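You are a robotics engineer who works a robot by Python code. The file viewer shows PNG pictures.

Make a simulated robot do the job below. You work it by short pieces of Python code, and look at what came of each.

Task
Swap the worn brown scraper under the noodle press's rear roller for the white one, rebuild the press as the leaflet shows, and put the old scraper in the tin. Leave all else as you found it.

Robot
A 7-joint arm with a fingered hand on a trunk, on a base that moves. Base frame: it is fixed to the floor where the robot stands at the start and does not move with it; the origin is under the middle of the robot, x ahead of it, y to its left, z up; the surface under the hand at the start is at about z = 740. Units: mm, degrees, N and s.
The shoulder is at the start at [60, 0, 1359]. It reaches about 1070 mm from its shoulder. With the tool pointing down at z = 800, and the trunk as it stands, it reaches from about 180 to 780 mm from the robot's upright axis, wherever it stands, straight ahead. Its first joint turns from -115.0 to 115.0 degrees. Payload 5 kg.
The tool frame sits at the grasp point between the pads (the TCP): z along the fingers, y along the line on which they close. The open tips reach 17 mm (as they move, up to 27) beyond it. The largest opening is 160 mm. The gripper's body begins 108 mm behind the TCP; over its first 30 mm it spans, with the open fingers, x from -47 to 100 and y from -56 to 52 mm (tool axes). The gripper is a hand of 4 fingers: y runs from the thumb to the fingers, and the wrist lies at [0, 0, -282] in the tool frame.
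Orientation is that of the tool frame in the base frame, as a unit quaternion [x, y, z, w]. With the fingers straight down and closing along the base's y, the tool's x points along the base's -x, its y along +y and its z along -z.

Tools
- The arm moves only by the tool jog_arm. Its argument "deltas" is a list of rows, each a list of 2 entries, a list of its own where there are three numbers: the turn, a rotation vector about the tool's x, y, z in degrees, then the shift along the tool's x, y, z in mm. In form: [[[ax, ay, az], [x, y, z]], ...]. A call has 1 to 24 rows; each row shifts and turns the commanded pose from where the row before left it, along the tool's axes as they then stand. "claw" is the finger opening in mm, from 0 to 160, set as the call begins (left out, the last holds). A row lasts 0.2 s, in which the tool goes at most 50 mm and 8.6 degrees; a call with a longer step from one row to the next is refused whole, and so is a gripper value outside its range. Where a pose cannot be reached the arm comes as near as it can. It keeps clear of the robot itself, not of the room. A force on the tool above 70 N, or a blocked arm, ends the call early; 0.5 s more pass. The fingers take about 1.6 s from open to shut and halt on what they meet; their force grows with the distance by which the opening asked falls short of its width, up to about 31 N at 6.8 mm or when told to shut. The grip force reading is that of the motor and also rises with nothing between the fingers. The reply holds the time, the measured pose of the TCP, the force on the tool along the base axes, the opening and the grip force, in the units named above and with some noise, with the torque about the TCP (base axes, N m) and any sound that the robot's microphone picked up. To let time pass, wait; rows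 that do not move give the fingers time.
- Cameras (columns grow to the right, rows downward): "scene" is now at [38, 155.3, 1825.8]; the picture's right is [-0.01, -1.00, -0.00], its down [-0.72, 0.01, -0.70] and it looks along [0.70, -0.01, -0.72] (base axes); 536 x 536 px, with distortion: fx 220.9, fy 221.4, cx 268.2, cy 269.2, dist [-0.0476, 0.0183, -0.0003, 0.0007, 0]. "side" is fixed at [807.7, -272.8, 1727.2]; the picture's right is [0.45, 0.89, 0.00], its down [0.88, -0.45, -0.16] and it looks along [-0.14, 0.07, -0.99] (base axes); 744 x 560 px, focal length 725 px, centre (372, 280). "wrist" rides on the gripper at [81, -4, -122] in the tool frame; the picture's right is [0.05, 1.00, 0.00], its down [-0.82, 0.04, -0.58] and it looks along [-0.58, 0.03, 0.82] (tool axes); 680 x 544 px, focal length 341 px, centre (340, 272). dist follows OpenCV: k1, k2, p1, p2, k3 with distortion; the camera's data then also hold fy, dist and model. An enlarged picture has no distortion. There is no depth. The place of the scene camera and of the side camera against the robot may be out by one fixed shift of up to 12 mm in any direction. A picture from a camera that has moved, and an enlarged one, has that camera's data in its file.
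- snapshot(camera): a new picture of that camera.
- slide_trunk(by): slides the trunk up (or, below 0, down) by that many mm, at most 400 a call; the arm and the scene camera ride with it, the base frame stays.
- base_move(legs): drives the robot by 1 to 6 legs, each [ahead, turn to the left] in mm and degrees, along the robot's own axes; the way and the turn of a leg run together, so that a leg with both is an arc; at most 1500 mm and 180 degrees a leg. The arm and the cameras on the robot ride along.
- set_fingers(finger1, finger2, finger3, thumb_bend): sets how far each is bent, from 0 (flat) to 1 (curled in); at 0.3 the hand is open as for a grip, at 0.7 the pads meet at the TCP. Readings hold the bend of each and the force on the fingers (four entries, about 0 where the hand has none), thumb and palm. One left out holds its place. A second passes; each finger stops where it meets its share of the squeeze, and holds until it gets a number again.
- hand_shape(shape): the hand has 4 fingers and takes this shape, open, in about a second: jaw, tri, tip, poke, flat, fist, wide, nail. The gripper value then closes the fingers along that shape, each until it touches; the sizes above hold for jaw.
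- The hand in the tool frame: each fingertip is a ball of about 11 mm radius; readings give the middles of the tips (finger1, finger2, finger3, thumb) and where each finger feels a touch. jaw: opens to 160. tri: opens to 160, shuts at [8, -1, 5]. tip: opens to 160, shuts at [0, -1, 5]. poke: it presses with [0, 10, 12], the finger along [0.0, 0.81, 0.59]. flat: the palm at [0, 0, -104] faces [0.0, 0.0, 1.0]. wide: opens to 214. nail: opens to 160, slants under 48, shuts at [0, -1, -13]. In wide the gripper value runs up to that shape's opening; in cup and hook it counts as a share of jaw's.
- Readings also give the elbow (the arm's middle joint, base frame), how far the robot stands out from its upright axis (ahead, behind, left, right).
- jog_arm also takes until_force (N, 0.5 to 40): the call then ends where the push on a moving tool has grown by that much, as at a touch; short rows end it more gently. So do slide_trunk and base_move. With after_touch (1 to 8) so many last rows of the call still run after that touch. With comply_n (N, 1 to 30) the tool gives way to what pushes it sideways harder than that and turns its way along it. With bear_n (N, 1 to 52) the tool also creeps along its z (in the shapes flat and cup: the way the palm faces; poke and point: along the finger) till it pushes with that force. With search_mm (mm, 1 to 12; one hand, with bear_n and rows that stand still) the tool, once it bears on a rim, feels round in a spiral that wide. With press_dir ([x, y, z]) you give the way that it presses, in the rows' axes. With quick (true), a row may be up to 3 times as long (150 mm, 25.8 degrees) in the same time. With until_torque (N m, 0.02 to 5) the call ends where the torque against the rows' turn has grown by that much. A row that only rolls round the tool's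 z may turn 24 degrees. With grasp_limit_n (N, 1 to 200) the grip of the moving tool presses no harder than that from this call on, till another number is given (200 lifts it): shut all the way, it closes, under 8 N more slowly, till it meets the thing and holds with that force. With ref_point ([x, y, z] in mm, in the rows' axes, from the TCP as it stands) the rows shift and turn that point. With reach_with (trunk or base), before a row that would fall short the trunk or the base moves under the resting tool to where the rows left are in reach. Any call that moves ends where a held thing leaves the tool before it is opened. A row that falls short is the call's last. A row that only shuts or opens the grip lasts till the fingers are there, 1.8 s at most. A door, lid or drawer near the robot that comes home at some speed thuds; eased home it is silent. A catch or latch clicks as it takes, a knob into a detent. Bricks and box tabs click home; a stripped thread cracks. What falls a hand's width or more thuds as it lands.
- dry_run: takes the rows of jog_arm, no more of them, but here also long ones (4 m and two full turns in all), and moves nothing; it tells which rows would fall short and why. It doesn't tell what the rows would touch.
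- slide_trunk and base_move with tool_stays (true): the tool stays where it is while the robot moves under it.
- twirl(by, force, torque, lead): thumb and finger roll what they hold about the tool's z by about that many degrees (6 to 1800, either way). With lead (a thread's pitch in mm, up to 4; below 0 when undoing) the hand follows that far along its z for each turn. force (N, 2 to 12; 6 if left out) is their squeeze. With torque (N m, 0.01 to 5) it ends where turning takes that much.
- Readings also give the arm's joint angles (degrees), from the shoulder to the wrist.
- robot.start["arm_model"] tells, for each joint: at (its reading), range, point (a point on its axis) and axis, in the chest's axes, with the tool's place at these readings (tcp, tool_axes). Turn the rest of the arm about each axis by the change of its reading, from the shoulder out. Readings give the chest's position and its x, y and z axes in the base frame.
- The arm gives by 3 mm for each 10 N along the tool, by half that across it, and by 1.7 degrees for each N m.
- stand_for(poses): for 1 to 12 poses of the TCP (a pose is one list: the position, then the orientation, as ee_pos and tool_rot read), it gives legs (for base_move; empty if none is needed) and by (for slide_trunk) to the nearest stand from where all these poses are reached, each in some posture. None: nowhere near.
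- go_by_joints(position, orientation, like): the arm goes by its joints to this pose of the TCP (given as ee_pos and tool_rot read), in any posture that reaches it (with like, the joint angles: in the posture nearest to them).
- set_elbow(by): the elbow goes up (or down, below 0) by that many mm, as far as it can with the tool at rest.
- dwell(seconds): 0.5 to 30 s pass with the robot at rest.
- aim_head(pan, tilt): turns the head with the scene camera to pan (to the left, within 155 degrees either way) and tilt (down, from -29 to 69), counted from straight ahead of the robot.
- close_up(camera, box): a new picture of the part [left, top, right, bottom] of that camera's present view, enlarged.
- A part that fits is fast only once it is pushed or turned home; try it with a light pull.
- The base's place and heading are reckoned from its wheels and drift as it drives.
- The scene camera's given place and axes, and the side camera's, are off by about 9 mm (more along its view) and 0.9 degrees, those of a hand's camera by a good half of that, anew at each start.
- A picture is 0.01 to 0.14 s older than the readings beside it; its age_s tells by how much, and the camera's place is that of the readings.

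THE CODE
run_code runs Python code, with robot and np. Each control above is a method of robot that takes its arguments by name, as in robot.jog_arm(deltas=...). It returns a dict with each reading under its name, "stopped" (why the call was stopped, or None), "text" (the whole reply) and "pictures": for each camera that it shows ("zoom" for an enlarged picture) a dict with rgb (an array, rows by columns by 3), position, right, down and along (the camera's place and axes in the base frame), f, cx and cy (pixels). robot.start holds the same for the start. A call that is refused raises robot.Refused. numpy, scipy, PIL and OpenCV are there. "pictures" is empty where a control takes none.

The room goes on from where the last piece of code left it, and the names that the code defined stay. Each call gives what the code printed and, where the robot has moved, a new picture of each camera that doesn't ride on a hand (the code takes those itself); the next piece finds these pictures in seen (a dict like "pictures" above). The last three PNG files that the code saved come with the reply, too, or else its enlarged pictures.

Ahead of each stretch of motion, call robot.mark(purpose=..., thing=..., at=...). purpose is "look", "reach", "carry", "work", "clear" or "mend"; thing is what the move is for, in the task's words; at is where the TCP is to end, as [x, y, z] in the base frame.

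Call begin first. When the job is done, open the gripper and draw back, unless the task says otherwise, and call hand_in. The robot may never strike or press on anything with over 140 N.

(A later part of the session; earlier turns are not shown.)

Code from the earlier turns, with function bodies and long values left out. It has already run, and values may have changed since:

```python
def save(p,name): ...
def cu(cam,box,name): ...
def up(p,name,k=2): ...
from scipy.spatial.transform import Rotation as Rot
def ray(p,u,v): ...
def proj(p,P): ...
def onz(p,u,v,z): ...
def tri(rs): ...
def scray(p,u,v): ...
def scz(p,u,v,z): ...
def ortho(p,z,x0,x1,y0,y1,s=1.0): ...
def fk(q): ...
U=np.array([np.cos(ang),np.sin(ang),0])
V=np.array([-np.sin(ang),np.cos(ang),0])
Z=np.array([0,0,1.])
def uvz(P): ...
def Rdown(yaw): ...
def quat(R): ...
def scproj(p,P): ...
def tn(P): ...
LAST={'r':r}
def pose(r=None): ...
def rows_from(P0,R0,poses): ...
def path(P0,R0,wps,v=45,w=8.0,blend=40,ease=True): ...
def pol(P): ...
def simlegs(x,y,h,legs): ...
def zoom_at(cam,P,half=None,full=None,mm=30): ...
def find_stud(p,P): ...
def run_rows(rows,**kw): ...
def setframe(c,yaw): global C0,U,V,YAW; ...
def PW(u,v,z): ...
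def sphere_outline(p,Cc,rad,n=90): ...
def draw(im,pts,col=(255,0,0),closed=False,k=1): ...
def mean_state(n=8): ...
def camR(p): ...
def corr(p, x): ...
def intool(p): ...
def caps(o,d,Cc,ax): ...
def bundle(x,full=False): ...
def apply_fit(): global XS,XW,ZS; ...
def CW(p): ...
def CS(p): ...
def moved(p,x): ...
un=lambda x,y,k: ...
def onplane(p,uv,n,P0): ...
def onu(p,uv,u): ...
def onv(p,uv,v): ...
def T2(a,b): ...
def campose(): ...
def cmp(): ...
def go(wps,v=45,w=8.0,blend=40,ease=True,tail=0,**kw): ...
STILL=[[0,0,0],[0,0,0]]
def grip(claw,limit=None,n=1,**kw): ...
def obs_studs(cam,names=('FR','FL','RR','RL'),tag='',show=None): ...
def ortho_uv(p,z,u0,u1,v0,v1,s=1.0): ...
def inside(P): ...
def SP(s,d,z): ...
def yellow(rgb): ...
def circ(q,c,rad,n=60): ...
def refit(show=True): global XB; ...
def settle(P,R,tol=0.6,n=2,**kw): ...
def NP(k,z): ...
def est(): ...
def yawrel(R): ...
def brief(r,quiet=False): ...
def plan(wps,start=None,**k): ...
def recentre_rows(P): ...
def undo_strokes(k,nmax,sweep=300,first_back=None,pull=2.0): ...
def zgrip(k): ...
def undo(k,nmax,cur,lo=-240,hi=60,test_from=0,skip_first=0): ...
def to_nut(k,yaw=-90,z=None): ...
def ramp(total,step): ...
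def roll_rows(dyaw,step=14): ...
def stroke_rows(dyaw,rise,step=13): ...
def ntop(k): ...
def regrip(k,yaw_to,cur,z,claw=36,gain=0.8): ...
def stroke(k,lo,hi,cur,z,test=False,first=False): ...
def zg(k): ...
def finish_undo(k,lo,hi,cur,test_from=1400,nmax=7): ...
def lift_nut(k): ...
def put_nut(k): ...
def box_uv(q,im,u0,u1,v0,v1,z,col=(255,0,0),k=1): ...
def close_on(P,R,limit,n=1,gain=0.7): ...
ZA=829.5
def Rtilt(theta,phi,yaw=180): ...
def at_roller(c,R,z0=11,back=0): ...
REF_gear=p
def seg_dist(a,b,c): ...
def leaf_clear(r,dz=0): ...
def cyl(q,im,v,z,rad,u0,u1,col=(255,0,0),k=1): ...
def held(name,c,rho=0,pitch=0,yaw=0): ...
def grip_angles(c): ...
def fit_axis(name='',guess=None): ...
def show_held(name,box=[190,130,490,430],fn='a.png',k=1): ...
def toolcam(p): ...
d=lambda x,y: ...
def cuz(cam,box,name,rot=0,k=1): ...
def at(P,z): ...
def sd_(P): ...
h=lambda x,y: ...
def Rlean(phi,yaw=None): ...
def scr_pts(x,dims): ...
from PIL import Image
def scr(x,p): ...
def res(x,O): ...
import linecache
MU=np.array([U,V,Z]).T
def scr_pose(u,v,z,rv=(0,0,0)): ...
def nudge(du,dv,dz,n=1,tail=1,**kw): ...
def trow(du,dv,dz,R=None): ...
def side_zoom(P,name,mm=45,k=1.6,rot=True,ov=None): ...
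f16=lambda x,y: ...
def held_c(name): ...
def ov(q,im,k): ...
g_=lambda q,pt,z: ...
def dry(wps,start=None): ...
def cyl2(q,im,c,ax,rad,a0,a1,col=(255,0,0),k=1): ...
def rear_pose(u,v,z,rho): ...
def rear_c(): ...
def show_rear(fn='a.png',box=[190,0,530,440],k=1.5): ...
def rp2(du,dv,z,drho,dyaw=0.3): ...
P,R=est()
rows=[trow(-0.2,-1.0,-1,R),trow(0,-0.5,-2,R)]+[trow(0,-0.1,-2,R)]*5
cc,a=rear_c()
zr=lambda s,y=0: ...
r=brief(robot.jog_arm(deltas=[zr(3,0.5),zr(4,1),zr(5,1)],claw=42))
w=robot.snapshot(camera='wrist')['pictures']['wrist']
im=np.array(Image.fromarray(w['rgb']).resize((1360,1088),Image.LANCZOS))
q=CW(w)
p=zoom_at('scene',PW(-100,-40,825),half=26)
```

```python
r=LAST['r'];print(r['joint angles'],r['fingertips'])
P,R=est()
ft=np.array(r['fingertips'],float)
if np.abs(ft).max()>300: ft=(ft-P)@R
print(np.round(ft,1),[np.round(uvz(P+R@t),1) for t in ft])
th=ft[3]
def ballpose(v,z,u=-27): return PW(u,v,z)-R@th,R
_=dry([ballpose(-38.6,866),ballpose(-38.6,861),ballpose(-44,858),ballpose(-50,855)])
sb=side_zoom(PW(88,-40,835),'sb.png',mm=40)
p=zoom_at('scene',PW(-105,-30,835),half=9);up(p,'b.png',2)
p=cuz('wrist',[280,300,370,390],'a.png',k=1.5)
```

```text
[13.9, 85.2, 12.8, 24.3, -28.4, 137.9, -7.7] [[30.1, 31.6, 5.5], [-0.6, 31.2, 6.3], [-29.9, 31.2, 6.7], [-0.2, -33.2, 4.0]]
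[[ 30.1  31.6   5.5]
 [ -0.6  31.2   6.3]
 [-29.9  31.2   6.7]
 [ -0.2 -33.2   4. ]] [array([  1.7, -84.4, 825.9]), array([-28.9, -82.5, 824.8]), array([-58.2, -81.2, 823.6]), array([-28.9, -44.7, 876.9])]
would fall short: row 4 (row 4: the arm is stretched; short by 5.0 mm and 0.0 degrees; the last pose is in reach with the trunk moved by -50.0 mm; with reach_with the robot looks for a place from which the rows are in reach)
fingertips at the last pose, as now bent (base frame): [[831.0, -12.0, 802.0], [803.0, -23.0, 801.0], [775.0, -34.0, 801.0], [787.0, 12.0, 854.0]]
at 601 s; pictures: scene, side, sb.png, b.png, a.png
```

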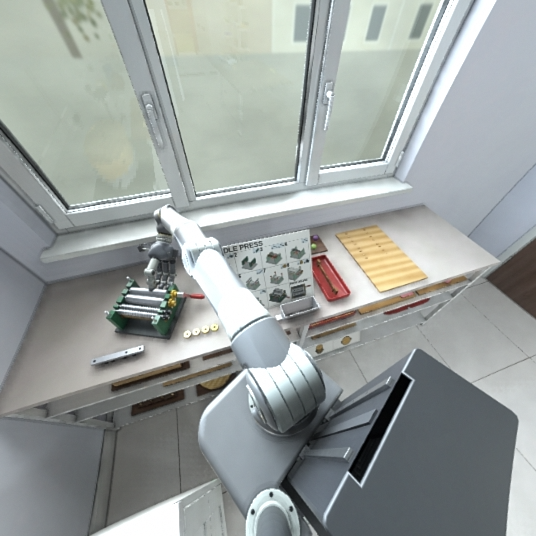

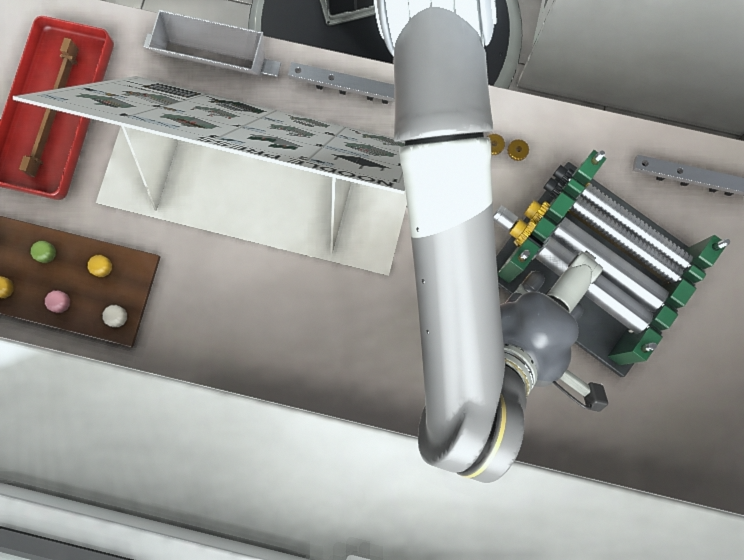

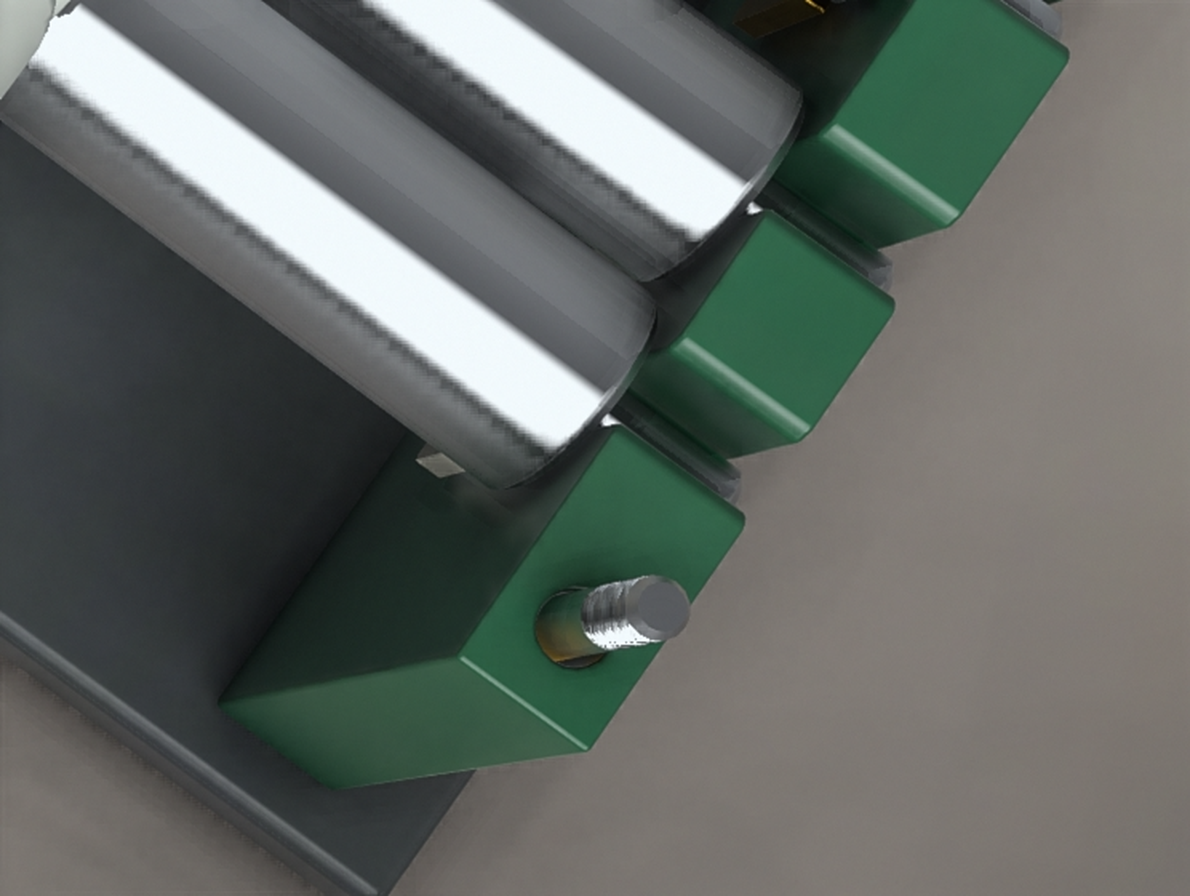

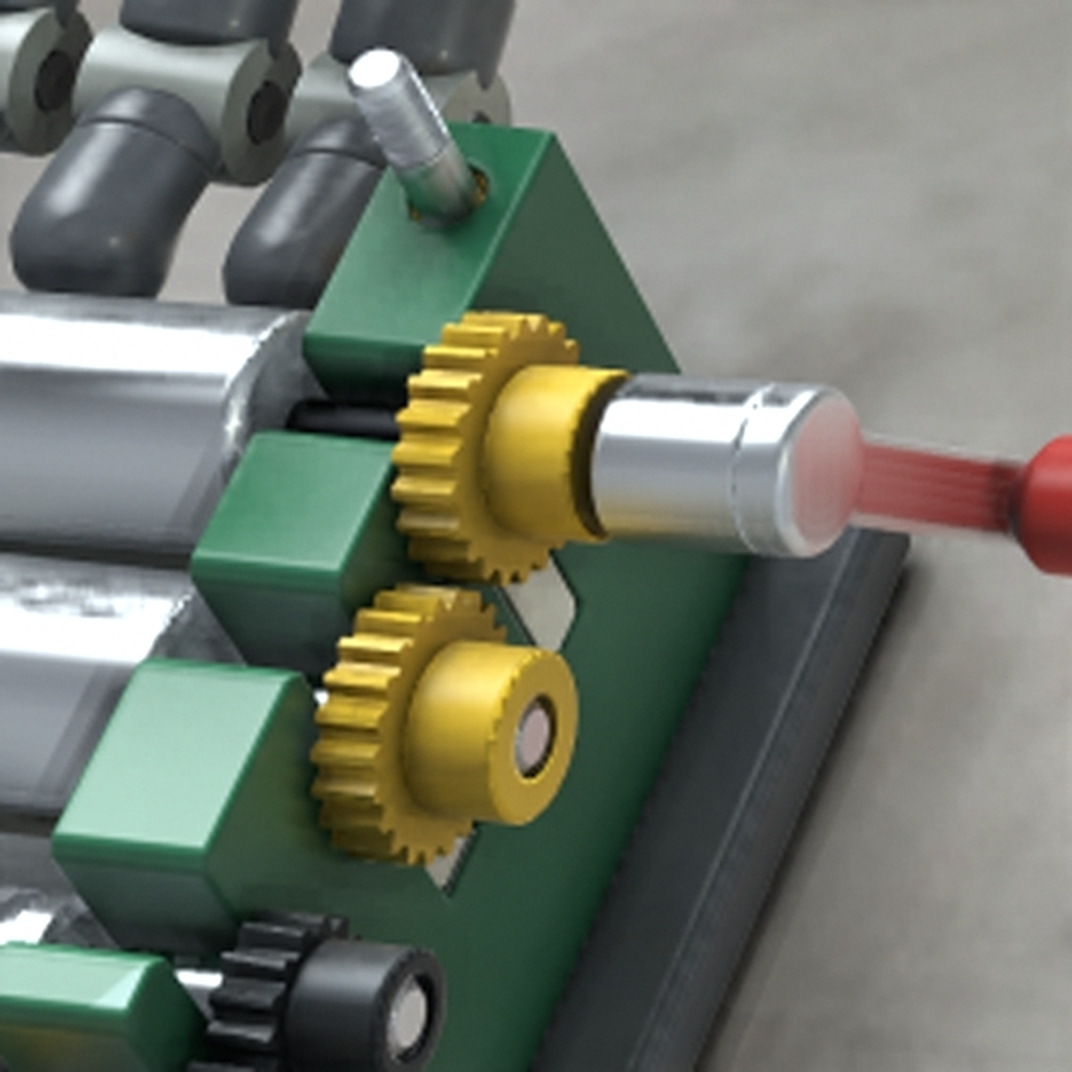

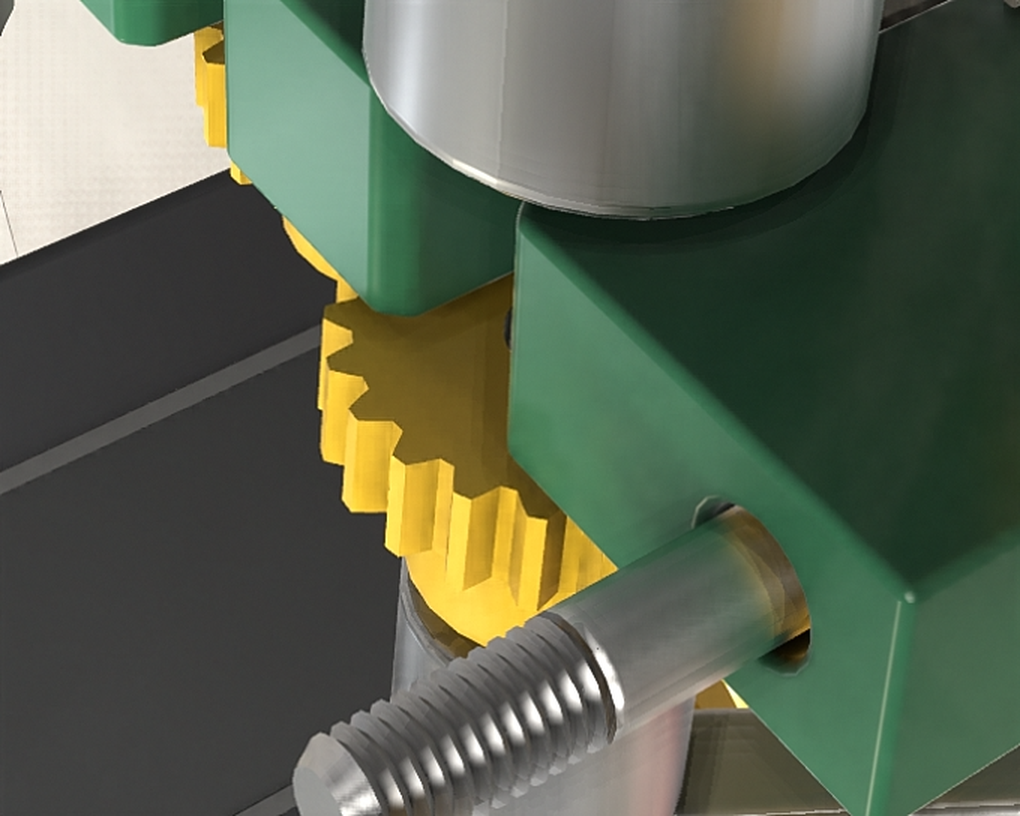

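```python
R=Rtilt(50.5,5.5)
def ballpose(v,z,u=-24,R=R): return PW(u,v,z)-R@th,R
rr=dry([ballpose(-38.6,866),ballpose(-38.6,861),ballpose(-44,858),ballpose(-50,855)])
assert 'every row' in rr['text']
robot.mark(purpose='mend',thing='rear roller',at=ballpose(-48,856.7)[0].tolist())
r=go([ballpose(-39,867)],v=6,w=1.5,ease=False)
r=go([ballpose(-39,858)],v=2.5,ease=False,until_force=2.5)
P,R=est();print(np.round(uvz(P+R@th),1),r.get('touch'))
dn=[float(x) for x in R.T@(-Z)]
if r['stopped']:
    r=brief(robot.jog_arm(deltas=[STILL]*2+[trow(0,-1.0,0,R)]*9,bear_n=6,press_dir=dn))
    P,R=est();print(np.round(uvz(P+R@th),1),r.get('touch'))
p=zoom_at('scene',PW(-100,-40,825),half=26);up(p,'b.png',2)
sa=side_zoom(PW(-125,-35,829),'sa.png',mm=70)
```

```text
every row is in reach
fingertips at the last pose, as now bent (base frame): [[834.0, -13.0, 804.0], [806.0, -23.0, 802.0], [778.0, -33.0, 801.0], [789.0, 13.0, 854.0]]
t 602.5 uvz [-24.  -63.5 843.5] yaw 175.9 zdir [ 5.3 49.8] F [ 0.4 -0.6 -1. ] M [-0.02 -0.01  0.01] gap 43.4 grip 0.1 ff [0.0, 0.0, 0.0, 0.0, 0.1] q7 0.3 
t 604.0 uvz [-23.7 -63.3 837.8] yaw 175.9 zdir [ 5.5 50.5] F [-0.8 -1.1  1.4] M [ 0.03  0.03 -0.03] gap 44.1 grip 0.0 ff [0.0, 0.0, 0.0, 0.0, 1.6] q7 -0.3 STOP stopped in row 4: the force on the tool changed by as much as was aske
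[-23.6 -39.2 860.9] [None, None, None, [-0.5, -23.9, 8.5]]
t 606.8 uvz [-23.1 -70.7 837.4] yaw 175.9 zdir [ 5.6 50.6] F [-0.9  3.5  8.6] M [ 0.12 -0.02 -0.02] gap 43.2 grip 0.0 ff [0.0, 0.1, 0.0, 0.1, 8.5] q7 -2.5 
[-23.1 -46.7 860.6] [None, None, None, [-1.0, -27.5, 10.2]]
at 607 s; pictures: scene, side, b.png, sa.png
```

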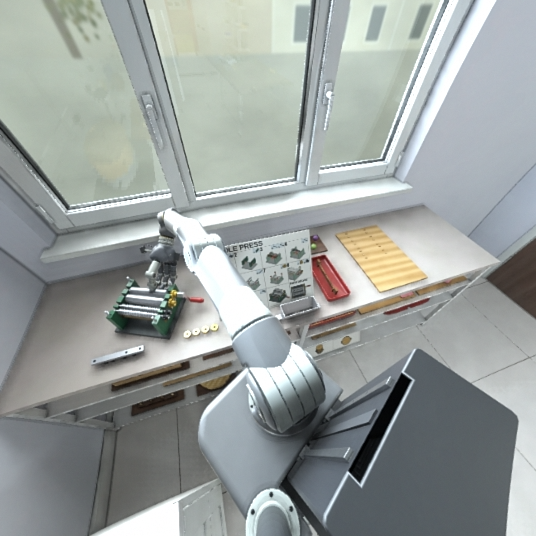

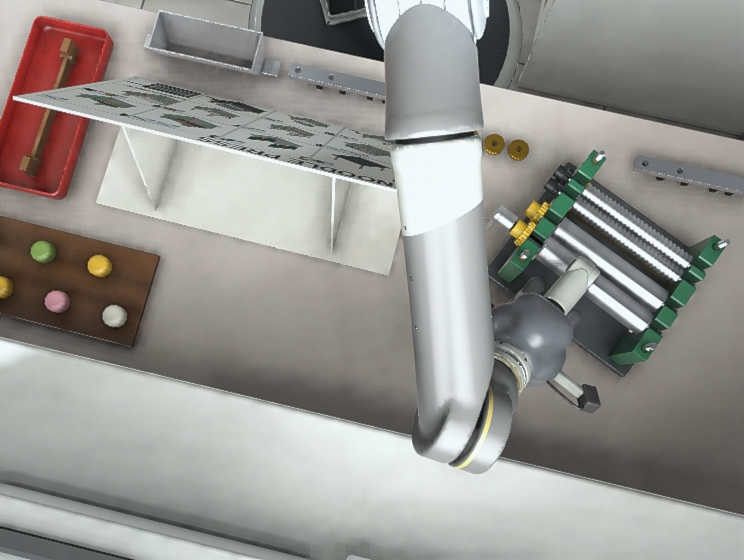

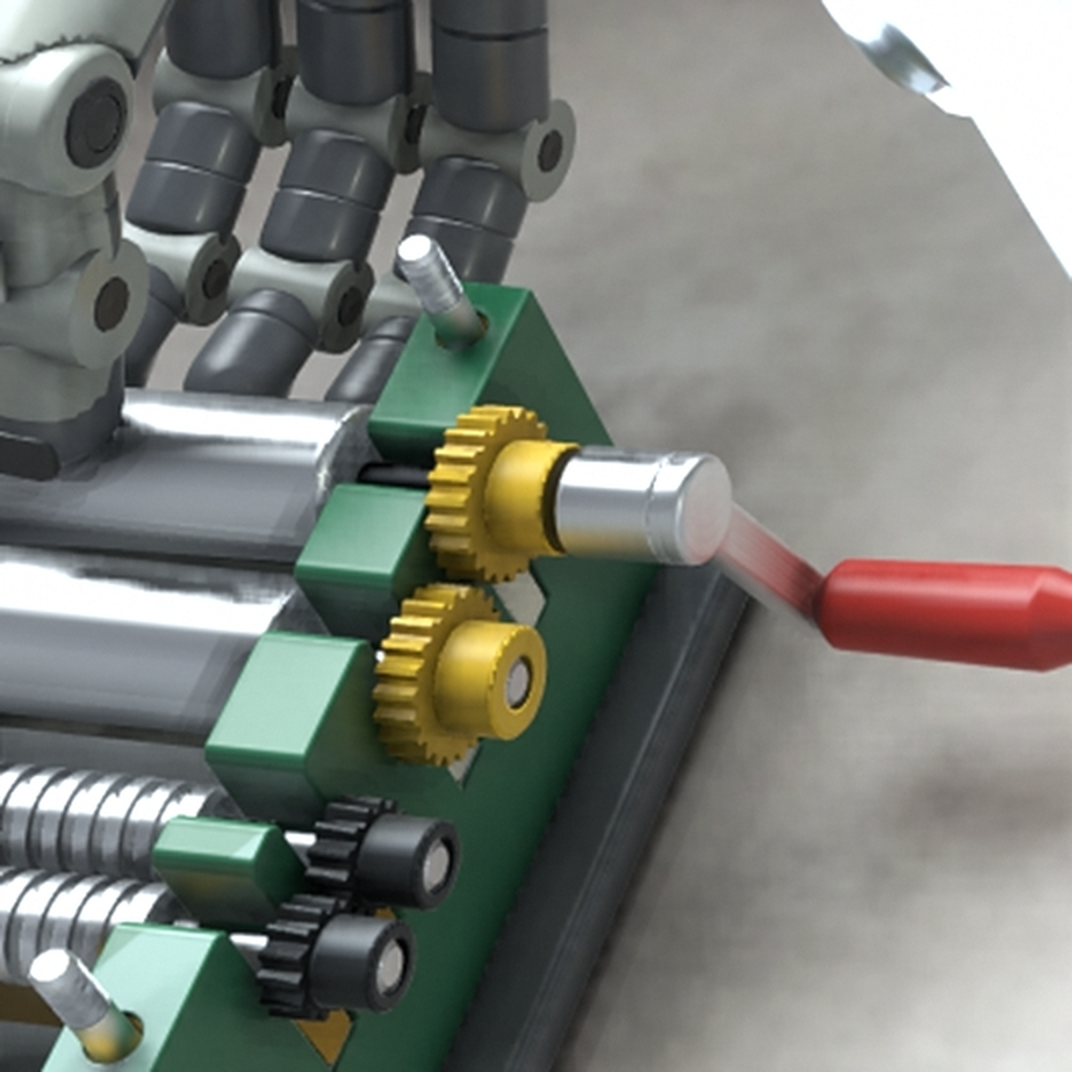

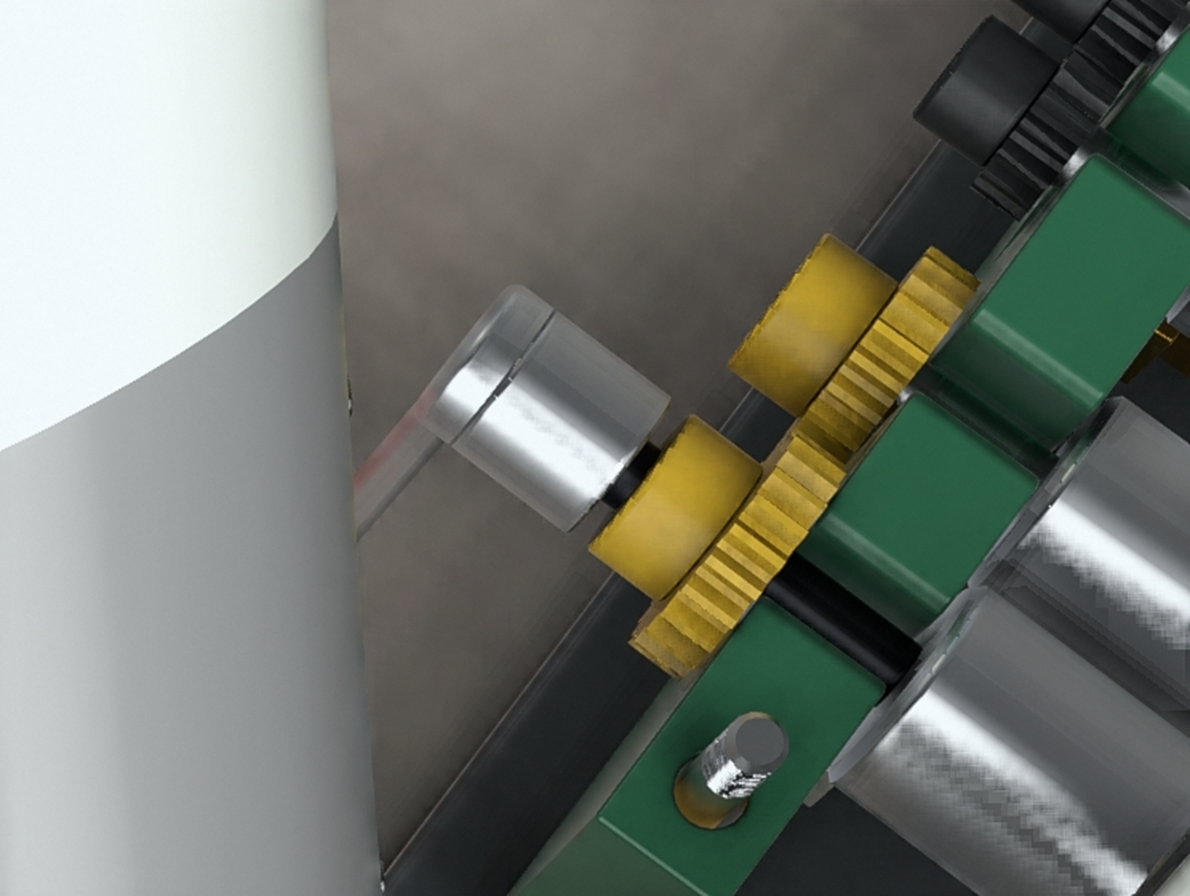

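```python
pa=zoom_at('side',PW(-95,-13,862),mm=45);q=CS(pa)
for nm,pt,z in (('t575 rear collar in front',(567,732),812.7),('t575 rear collar in rear',(467,858),812.7),('t575 front collar in rear',(620,660),812.7),('t575 rear block inner',(563,698),825),('t575 plate inner bottom',(600,660),851.3)):
    print(nm,np.round(uvz(onz(q,*f16(*pt),z)),1))
pa=zoom_at('side',PW(-88,-47,835),mm=30);q=CS(pa)
def crop_ov(p,q,c,half,k,name,ov=None):
    im=np.array(Image.fromarray(p['rgb']).resize((744*k,560*k),Image.BICUBIC))
    if ov: ov(q,im,k)
    x,y=(proj(q,c)*k).astype(int);x0=max(0,x-half);y0=max(0,y-half)
    Image.fromarray(im[y0:y0+2*half,x0:x0+2*half]).save(name);return x0,y0
def ov(q,im,k):
    for u in(-75.8,-79.5): draw(im,[proj(q,PW(u,v,812.7)) for v in(-60,-52)],(255,0,0),False,k)
    for u in(-80,-100): draw(im,[proj(q,PW(u,v,851.3)) for v in(-75,-62)],(255,255,0),False,k)
print(crop_ov(pa,q,PW(-88,-47,835),600,4,'a.png',ov))
pb=zoom_at('side',PW(85,-47,825),mm=30);q=CS(pb)
def ov(q,im,k):
    box_uv(q,im,75.8,79.5,-56.1,-37.9,812.7,(255,0,0),k)
    for u in(80,100): draw(im,[proj(q,PW(u,v,851.3)) for v in(-75,-62)],(255,255,0),False,k)
print(crop_ov(pb,q,PW(85,-47,825),600,4,'b.png',ov))
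p=cuz('wrist',[300,250,410,340],'c.png',k=1.7)
```

```text
t575 rear collar in front [-75.5 -39.1 812.7]
t575 rear collar in rear [-76.1 -61.2 812.7]
t575 front collar in rear [-75.6 -26.8 812.7]
t575 rear block inner [-79.2 -39.6 825. ]
t575 plate inner bottom [-79.7 -41.  851.3]
(np.int64(1037), np.int64(416))
(np.int64(1096), np.int64(366))
at 607 s; pictures: a.png, b.png, c.png
```

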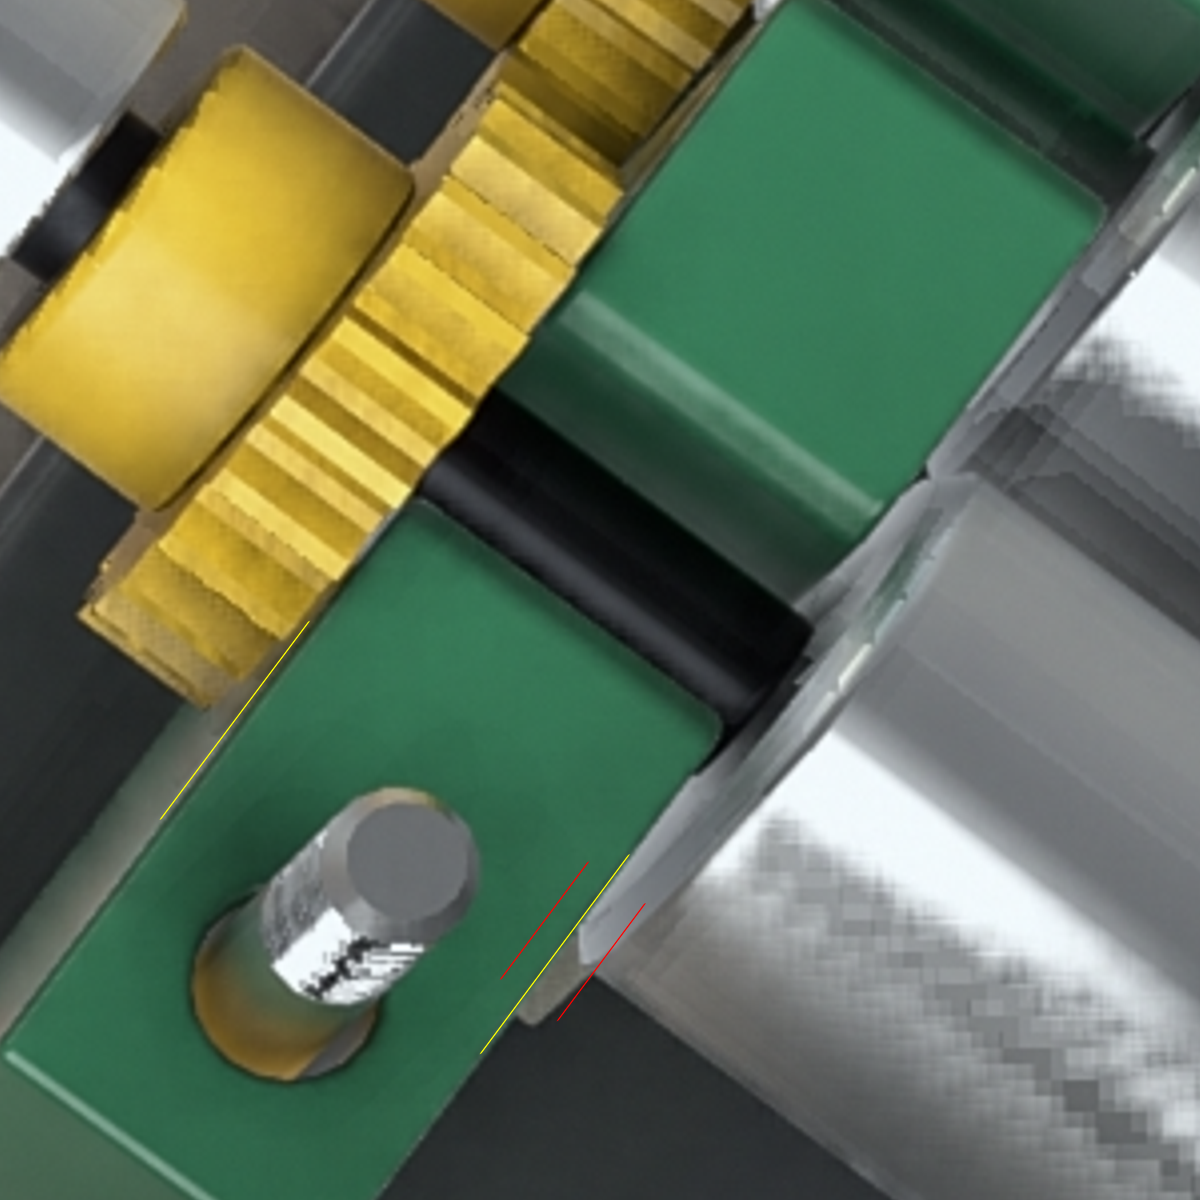

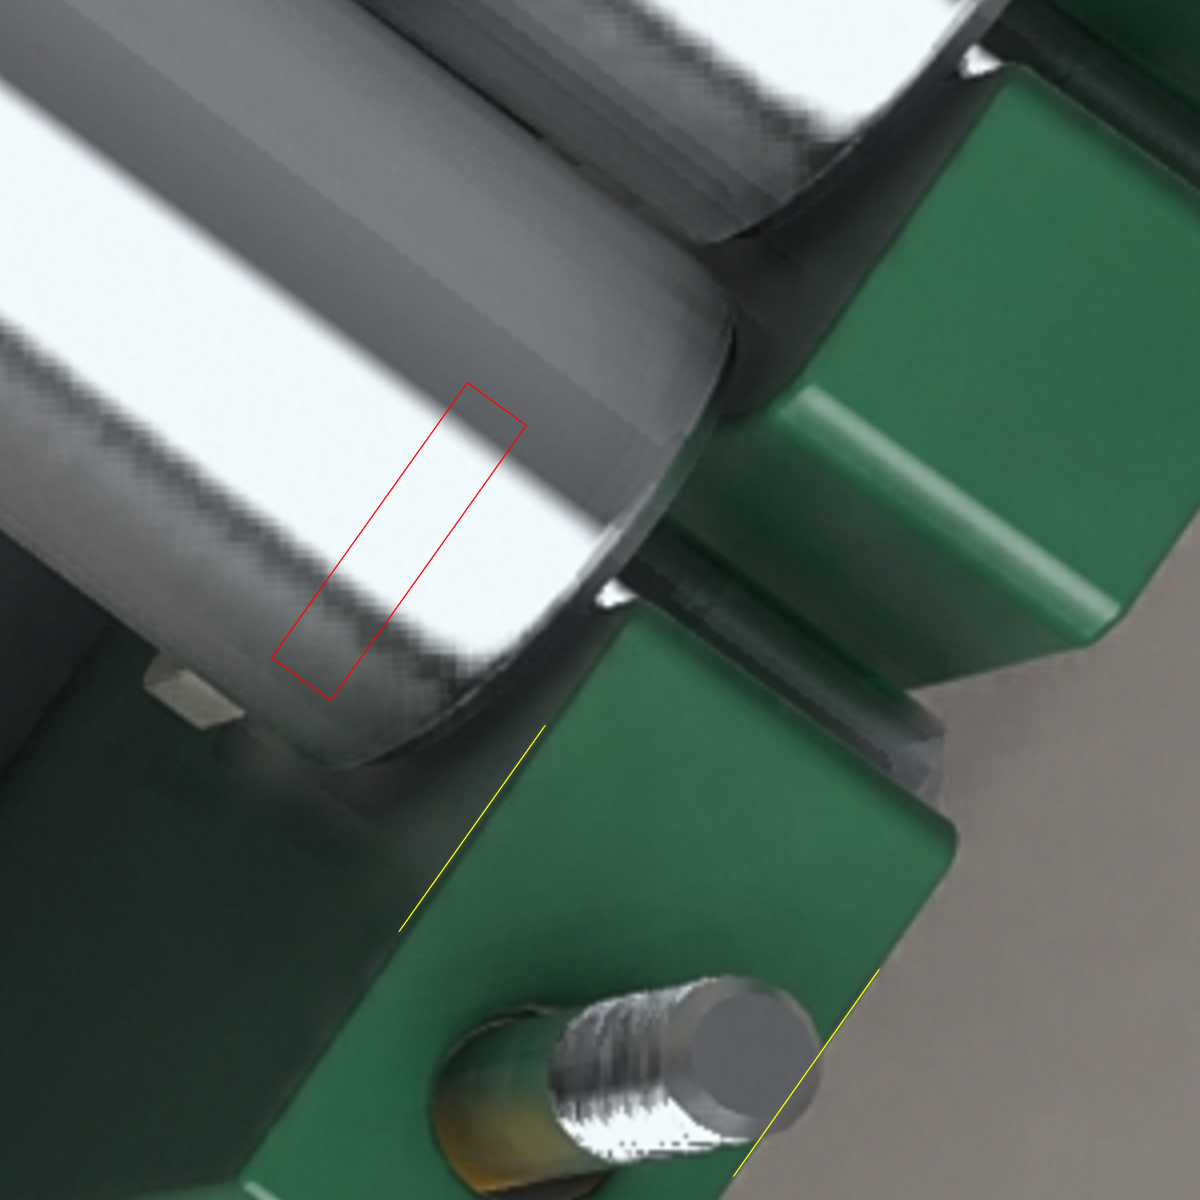

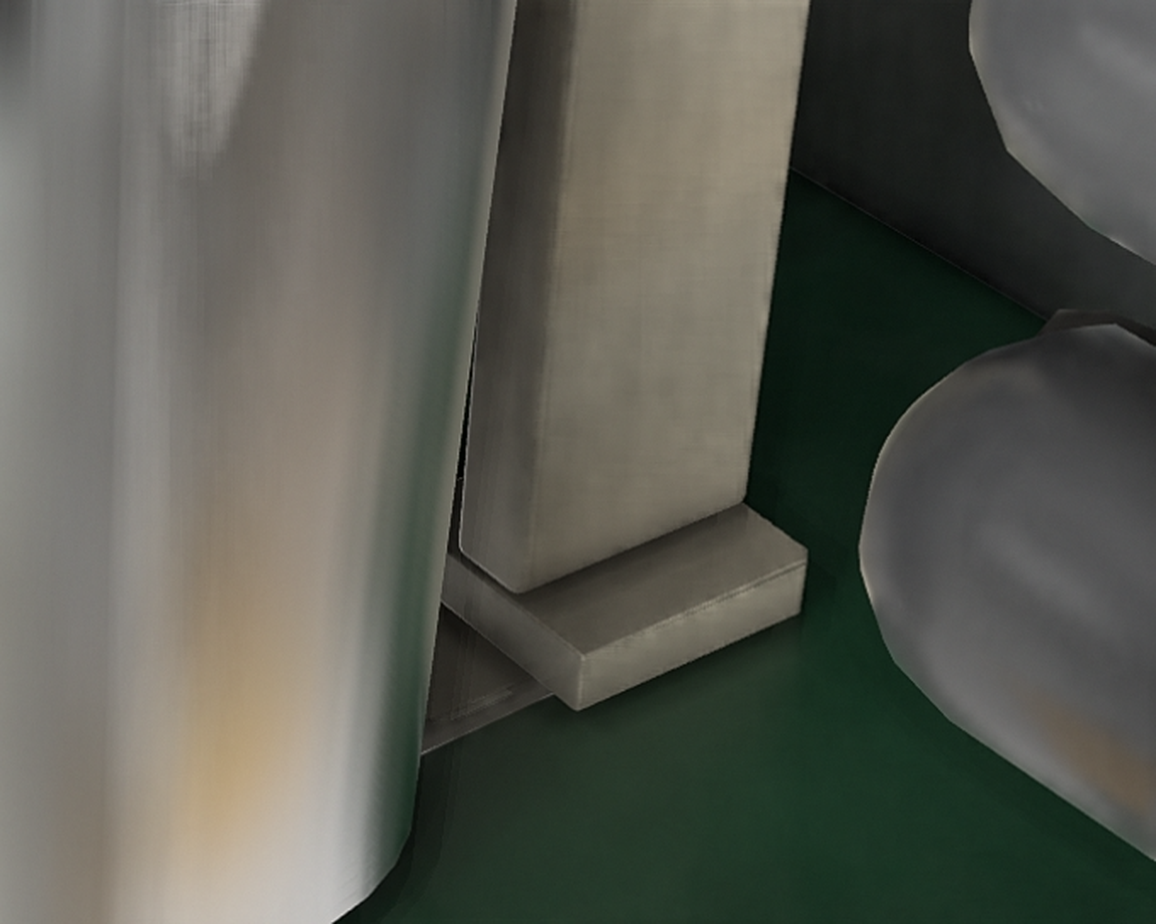

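```python
q=CS(pa);g4=lambda x,y:((x+1037+0.5)/4-0.5,(y+416+0.5)/4-0.5)
for nm,pt,z in (('gear in rear',(206,708),835),('gear out rear',(80,615),835),('gear in front',(625,193),846.5),('gear out front',(497,99),846.5),('gear in top',(470,415),858),('gear out top',(338,322),858),
   ('plate out',(10,1040),851),('plate out',(408,503),851),('plate out',(785,8),851),('plate in',(378,1198),851),('plate in',(720,735),851),('plate in',(1106,213),851),
   ('body end rear',(580,955),834.5),('body cyl rear',(597,975),834.5),('body end front',(940,478),844),('body cyl front',(978,478),845),('shaft/body',(812,632),841),('collar',(535,1025),795.5),('collar',(580,983),795.5),('hub rear',(0,372),838.5),('hub front',(240,48),846)):
    print(nm,np.round(uvz(onz(q,*g4(*pt),z)),2))
q=CS(pb);g4=lambda x,y:((x+1096+0.5)/4-0.5,(y+366+0.5)/4-0.5)
for nm,pt,z in (('collar bot in',(145,688),795.5),('collar bot out',(203,729),795.5),('plate in',(240,1180),851),('plate in',(625,615),851),('rear body',(335,767),825),('front body',(700,242),824.5),('rear shaft end',(945,745),831),('front roller rear edge',(545,135),824.5)):
    print(nm,np.round(uvz(onz(q,*g4(*pt),z)),2))
# wrist: block strip and collar
pw=cuz('wrist',[305,295,385,359],'c.png',k=2);q=CW(pw)
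print(uvz(q['position']))
```

```text
gear in rear [-101.07  -64.1   835.  ]
gear out rear [-109.15  -64.06  835.  ]
gear in front [-100.07  -32.27  846.5 ]
gear out front [-108.19  -32.21  846.5 ]
gear in top [-99.92 -50.33 858.  ]
gear out top [-108.05  -50.46  858.  ]
plate out [-99.34 -88.9  851.  ]
plate out [-99.55 -53.8  851.  ]
plate out [-99.34 -20.81 851.  ]
plate in [-79.74 -84.18 851.  ]
plate in [-79.88 -54.   851.  ]
plate in [-80.03 -19.65 851.  ]
body end rear [-78.04 -62.81 834.5 ]
body cyl rear [-76.72 -63.14 834.5 ]
body end front [-78.37 -33.88 844.  ]
body cyl front [-76.87 -33.02 845.  ]
shaft/body [-78.75 -43.57 841.  ]
collar [-75.67 -55.94 795.5 ]
collar [-75.08 -52.57 795.5 ]
hub rear [-120.04  -57.11  838.5 ]
hub front [-120.29  -37.9   846.  ]
collar bot in [ 75.21 -56.47 795.5 ]
collar bot out [ 78.88 -56.41 795.5 ]
plate in [ 80.78 -90.   851.  ]
plate in [ 80.17 -54.9  851.  ]
rear body [ 78.87 -62.44 825.  ]
front body [ 78.65 -28.24 824.5 ]
rear shaft end [101.55 -44.31 831.  ]
front roller rear edge [ 69.18 -28.47 824.5 ]
[  42.42 -168.53  924.62]
at 607 s; pictures: c.png
```

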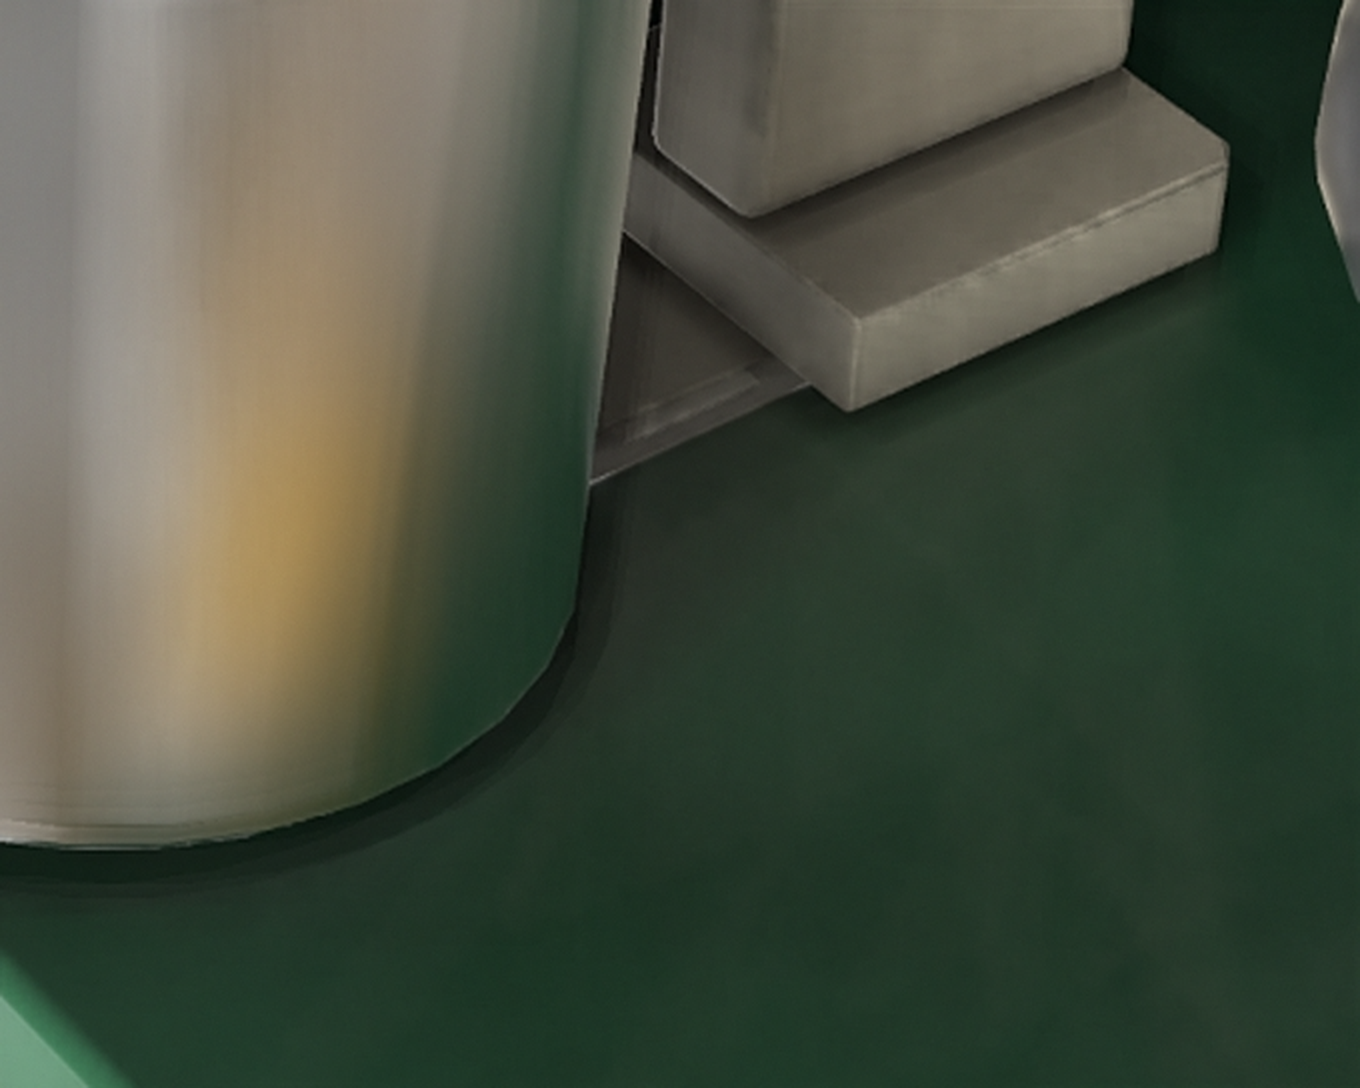

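```python
def hubc(q,a,b,z):
    A=uvz(onz(q,*f16(*a),z-3.6));B=uvz(onz(q,*f16(*b),z+3.6));return np.round((A+B)/2,2),round(float(np.linalg.norm(A-B)),1)
q=CS(zoom_at('side',PW(-110,-47,850),mm=60));print('t595 rear',hubc(q,(522,425),(626,288),847.5),'front',hubc(q,(651,259),(753,128),829.5))
q=CS(zoom_at('side',PW(-110,-40,835),mm=60));print('t596 rear',hubc(q,(502,456),(607,320),841.3),'front',hubc(q,(642,278),(743,148),829.5))
q=CS(zoom_at('side',PW(-125,-35,829),mm=70));print('now rear',hubc(q,(588,548),(694,416),841.3),'front',hubc(q,(728,365),(830,234),829.5))
q=CS(REF_gear);print('ref rear',hubc(q,(667,504),(768,371),829.5),'front',hubc(q,(816,308),(917,177),829.5))
pc=zoom_at('scene',PW(-105,-30,835),half=45)
print(pc['rgb'].shape,pc['f'],uvz(pc['position']))
p=zoom_at('scene',PW(-105,-30,835),half=7);up(p,'b.png',2);print(p['f'])
p=zoom_at('side',PW(-105,-30,835),half=20);up(p,'a.png',2);print(p['f'])
```

```text
t595 rear (array([-121.01,  -46.72,  847.5 ]), 21.8) front (array([-120.43,  -12.76,  829.5 ]), 21.4)
t596 rear (array([-121.05,  -46.86,  841.3 ]), 21.9) front (array([-120.4 ,  -12.79,  829.5 ]), 21.3)
now rear (array([-120.45,  -47.68,  841.3 ]), 21.6) front (array([-120.38,  -12.79,  829.5 ]), 21.4)
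ref rear (array([-120.91,  -47.41,  829.5 ]), 21.8) front (array([-120.74,  -13.75,  829.5 ]), 21.5)
(536, 536, 3) 1274.0 [-538.06  398.31 1582.9 ]
3391.3
11599.2
at 607 s; pictures: b.png, a.png
```

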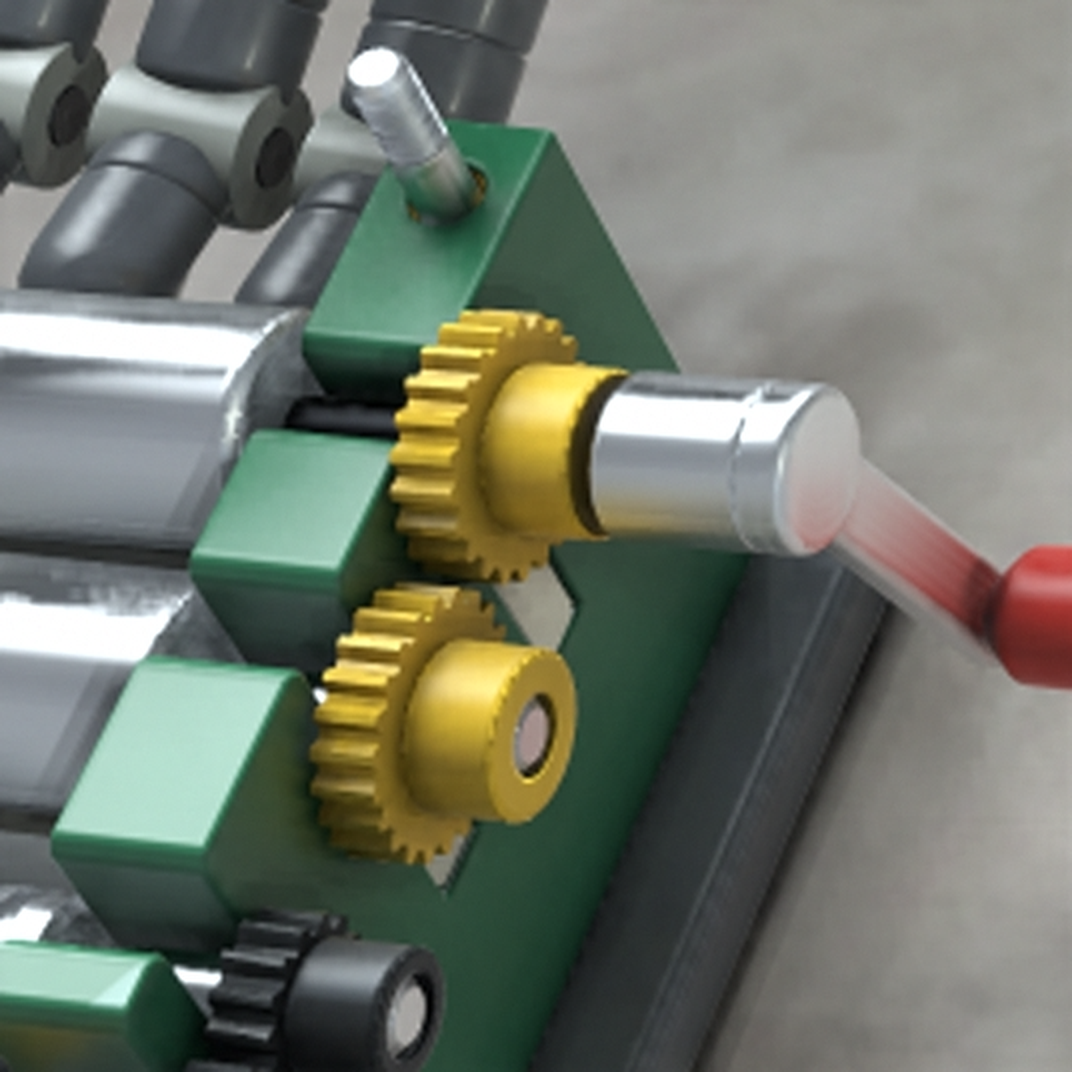

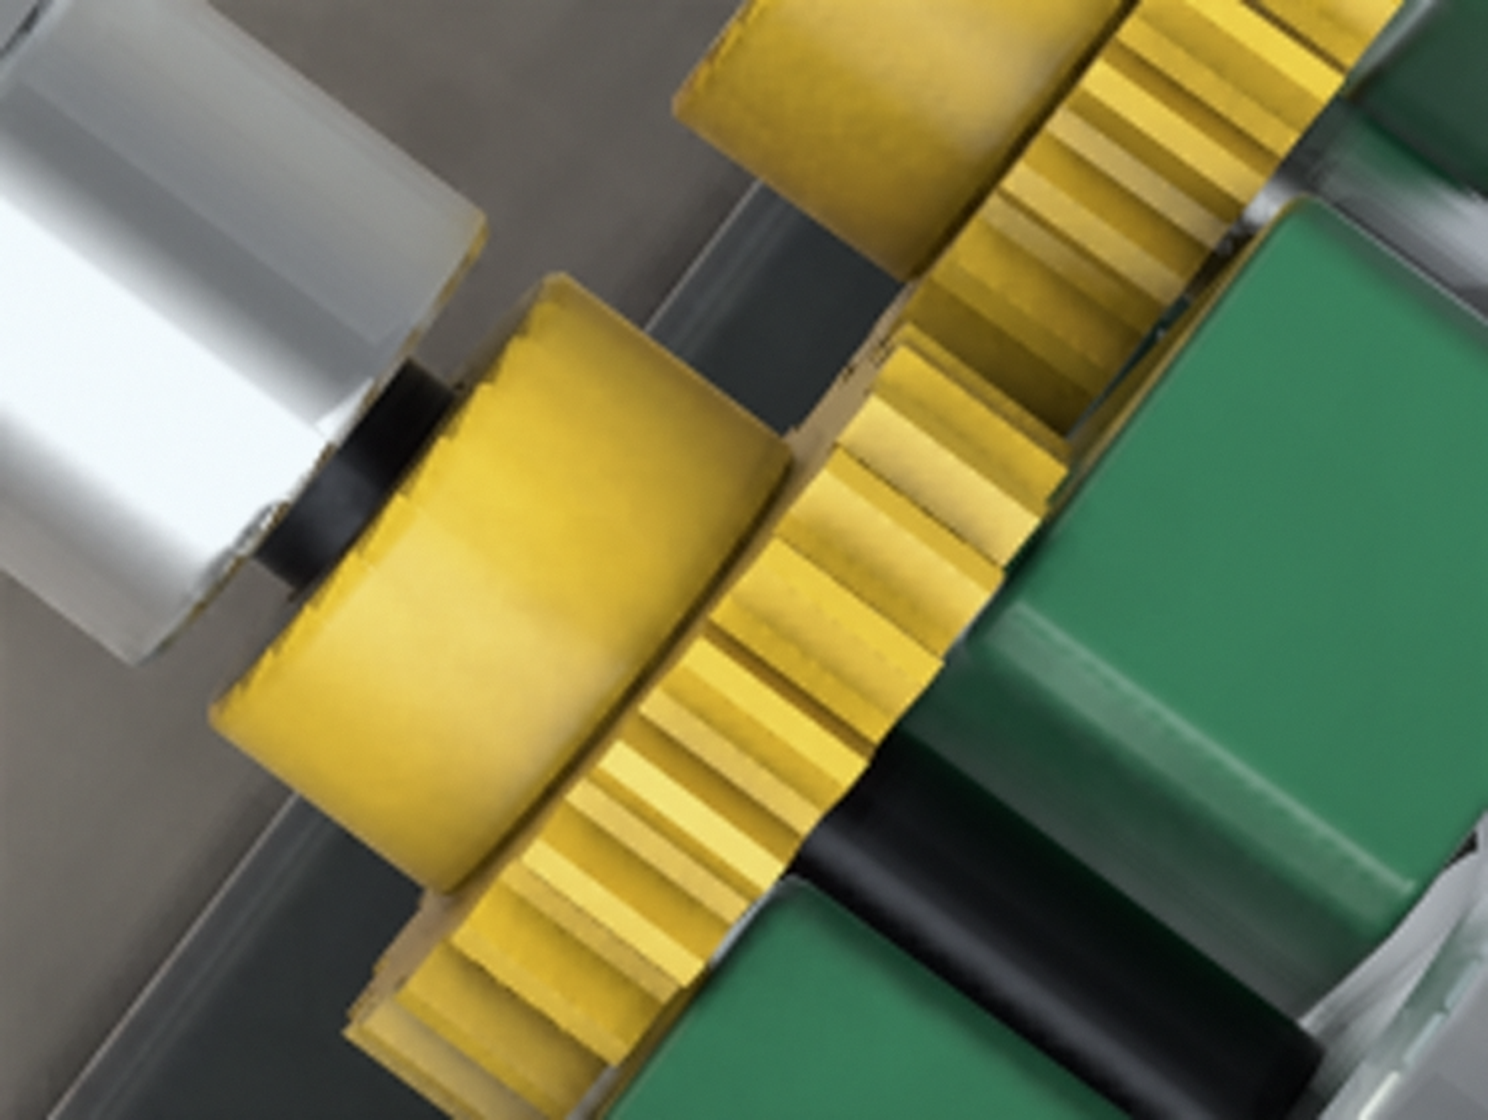

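```python
QV=lambda a:Rot.from_rotvec(V*np.radians(a)).as_matrix()
RG=QV(3.2)@Rtilt(51,3);cG=PW(-25,-47.3,835.8)
Pg=at_roller(cG,RG,8.0)
P,R=est()
wps=[(P+Z*4.5+V*1,R),((P+Pg)/2+Z*3.5,RG),(Pg,RG)]
rr=dry(wps);assert 'every row' in rr['text']
robot.mark(purpose='mend',thing='rear roller',at=Pg.tolist())
r=go(wps,v=6,w=1.5,blend=3,tail=1)
P,R=est();print('roller centre in tool',R.T@(cG-P))
w=robot.snapshot(camera='wrist')['pictures']['wrist']
im=np.array(Image.fromarray(w['rgb']).resize((1360,1088),Image.LANCZOS));q=CW(w)
o2=cG+QV(3.2)@U*26.8;cyl2(q,im,o2,QV(3.2)@U,16,-78,78,k=2);Image.fromarray(im).save('w.png')
```

```text
every row is in reach
fingertips at the last pose, as now bent (base frame): [[822.0, 4.0, 807.0], [794.0, -7.0, 808.0], [766.0, -18.0, 810.0], [780.0, 31.0, 861.0]]
t 608.8 uvz [-25.7 -55.6 835.8] yaw 177.6 zdir [ 0.9 50.4] F [-0.   0.2 -0.9] M [-0.03  0.01 -0.01] gap 42.3 grip 0.0 ff [0.0, 0.0, 0.1, 0.0, 0.3] q7 -1.9 
roller centre in tool [ 0.38 -5.32  6.44]
at 609 s; pictures: scene, side, w.png
```

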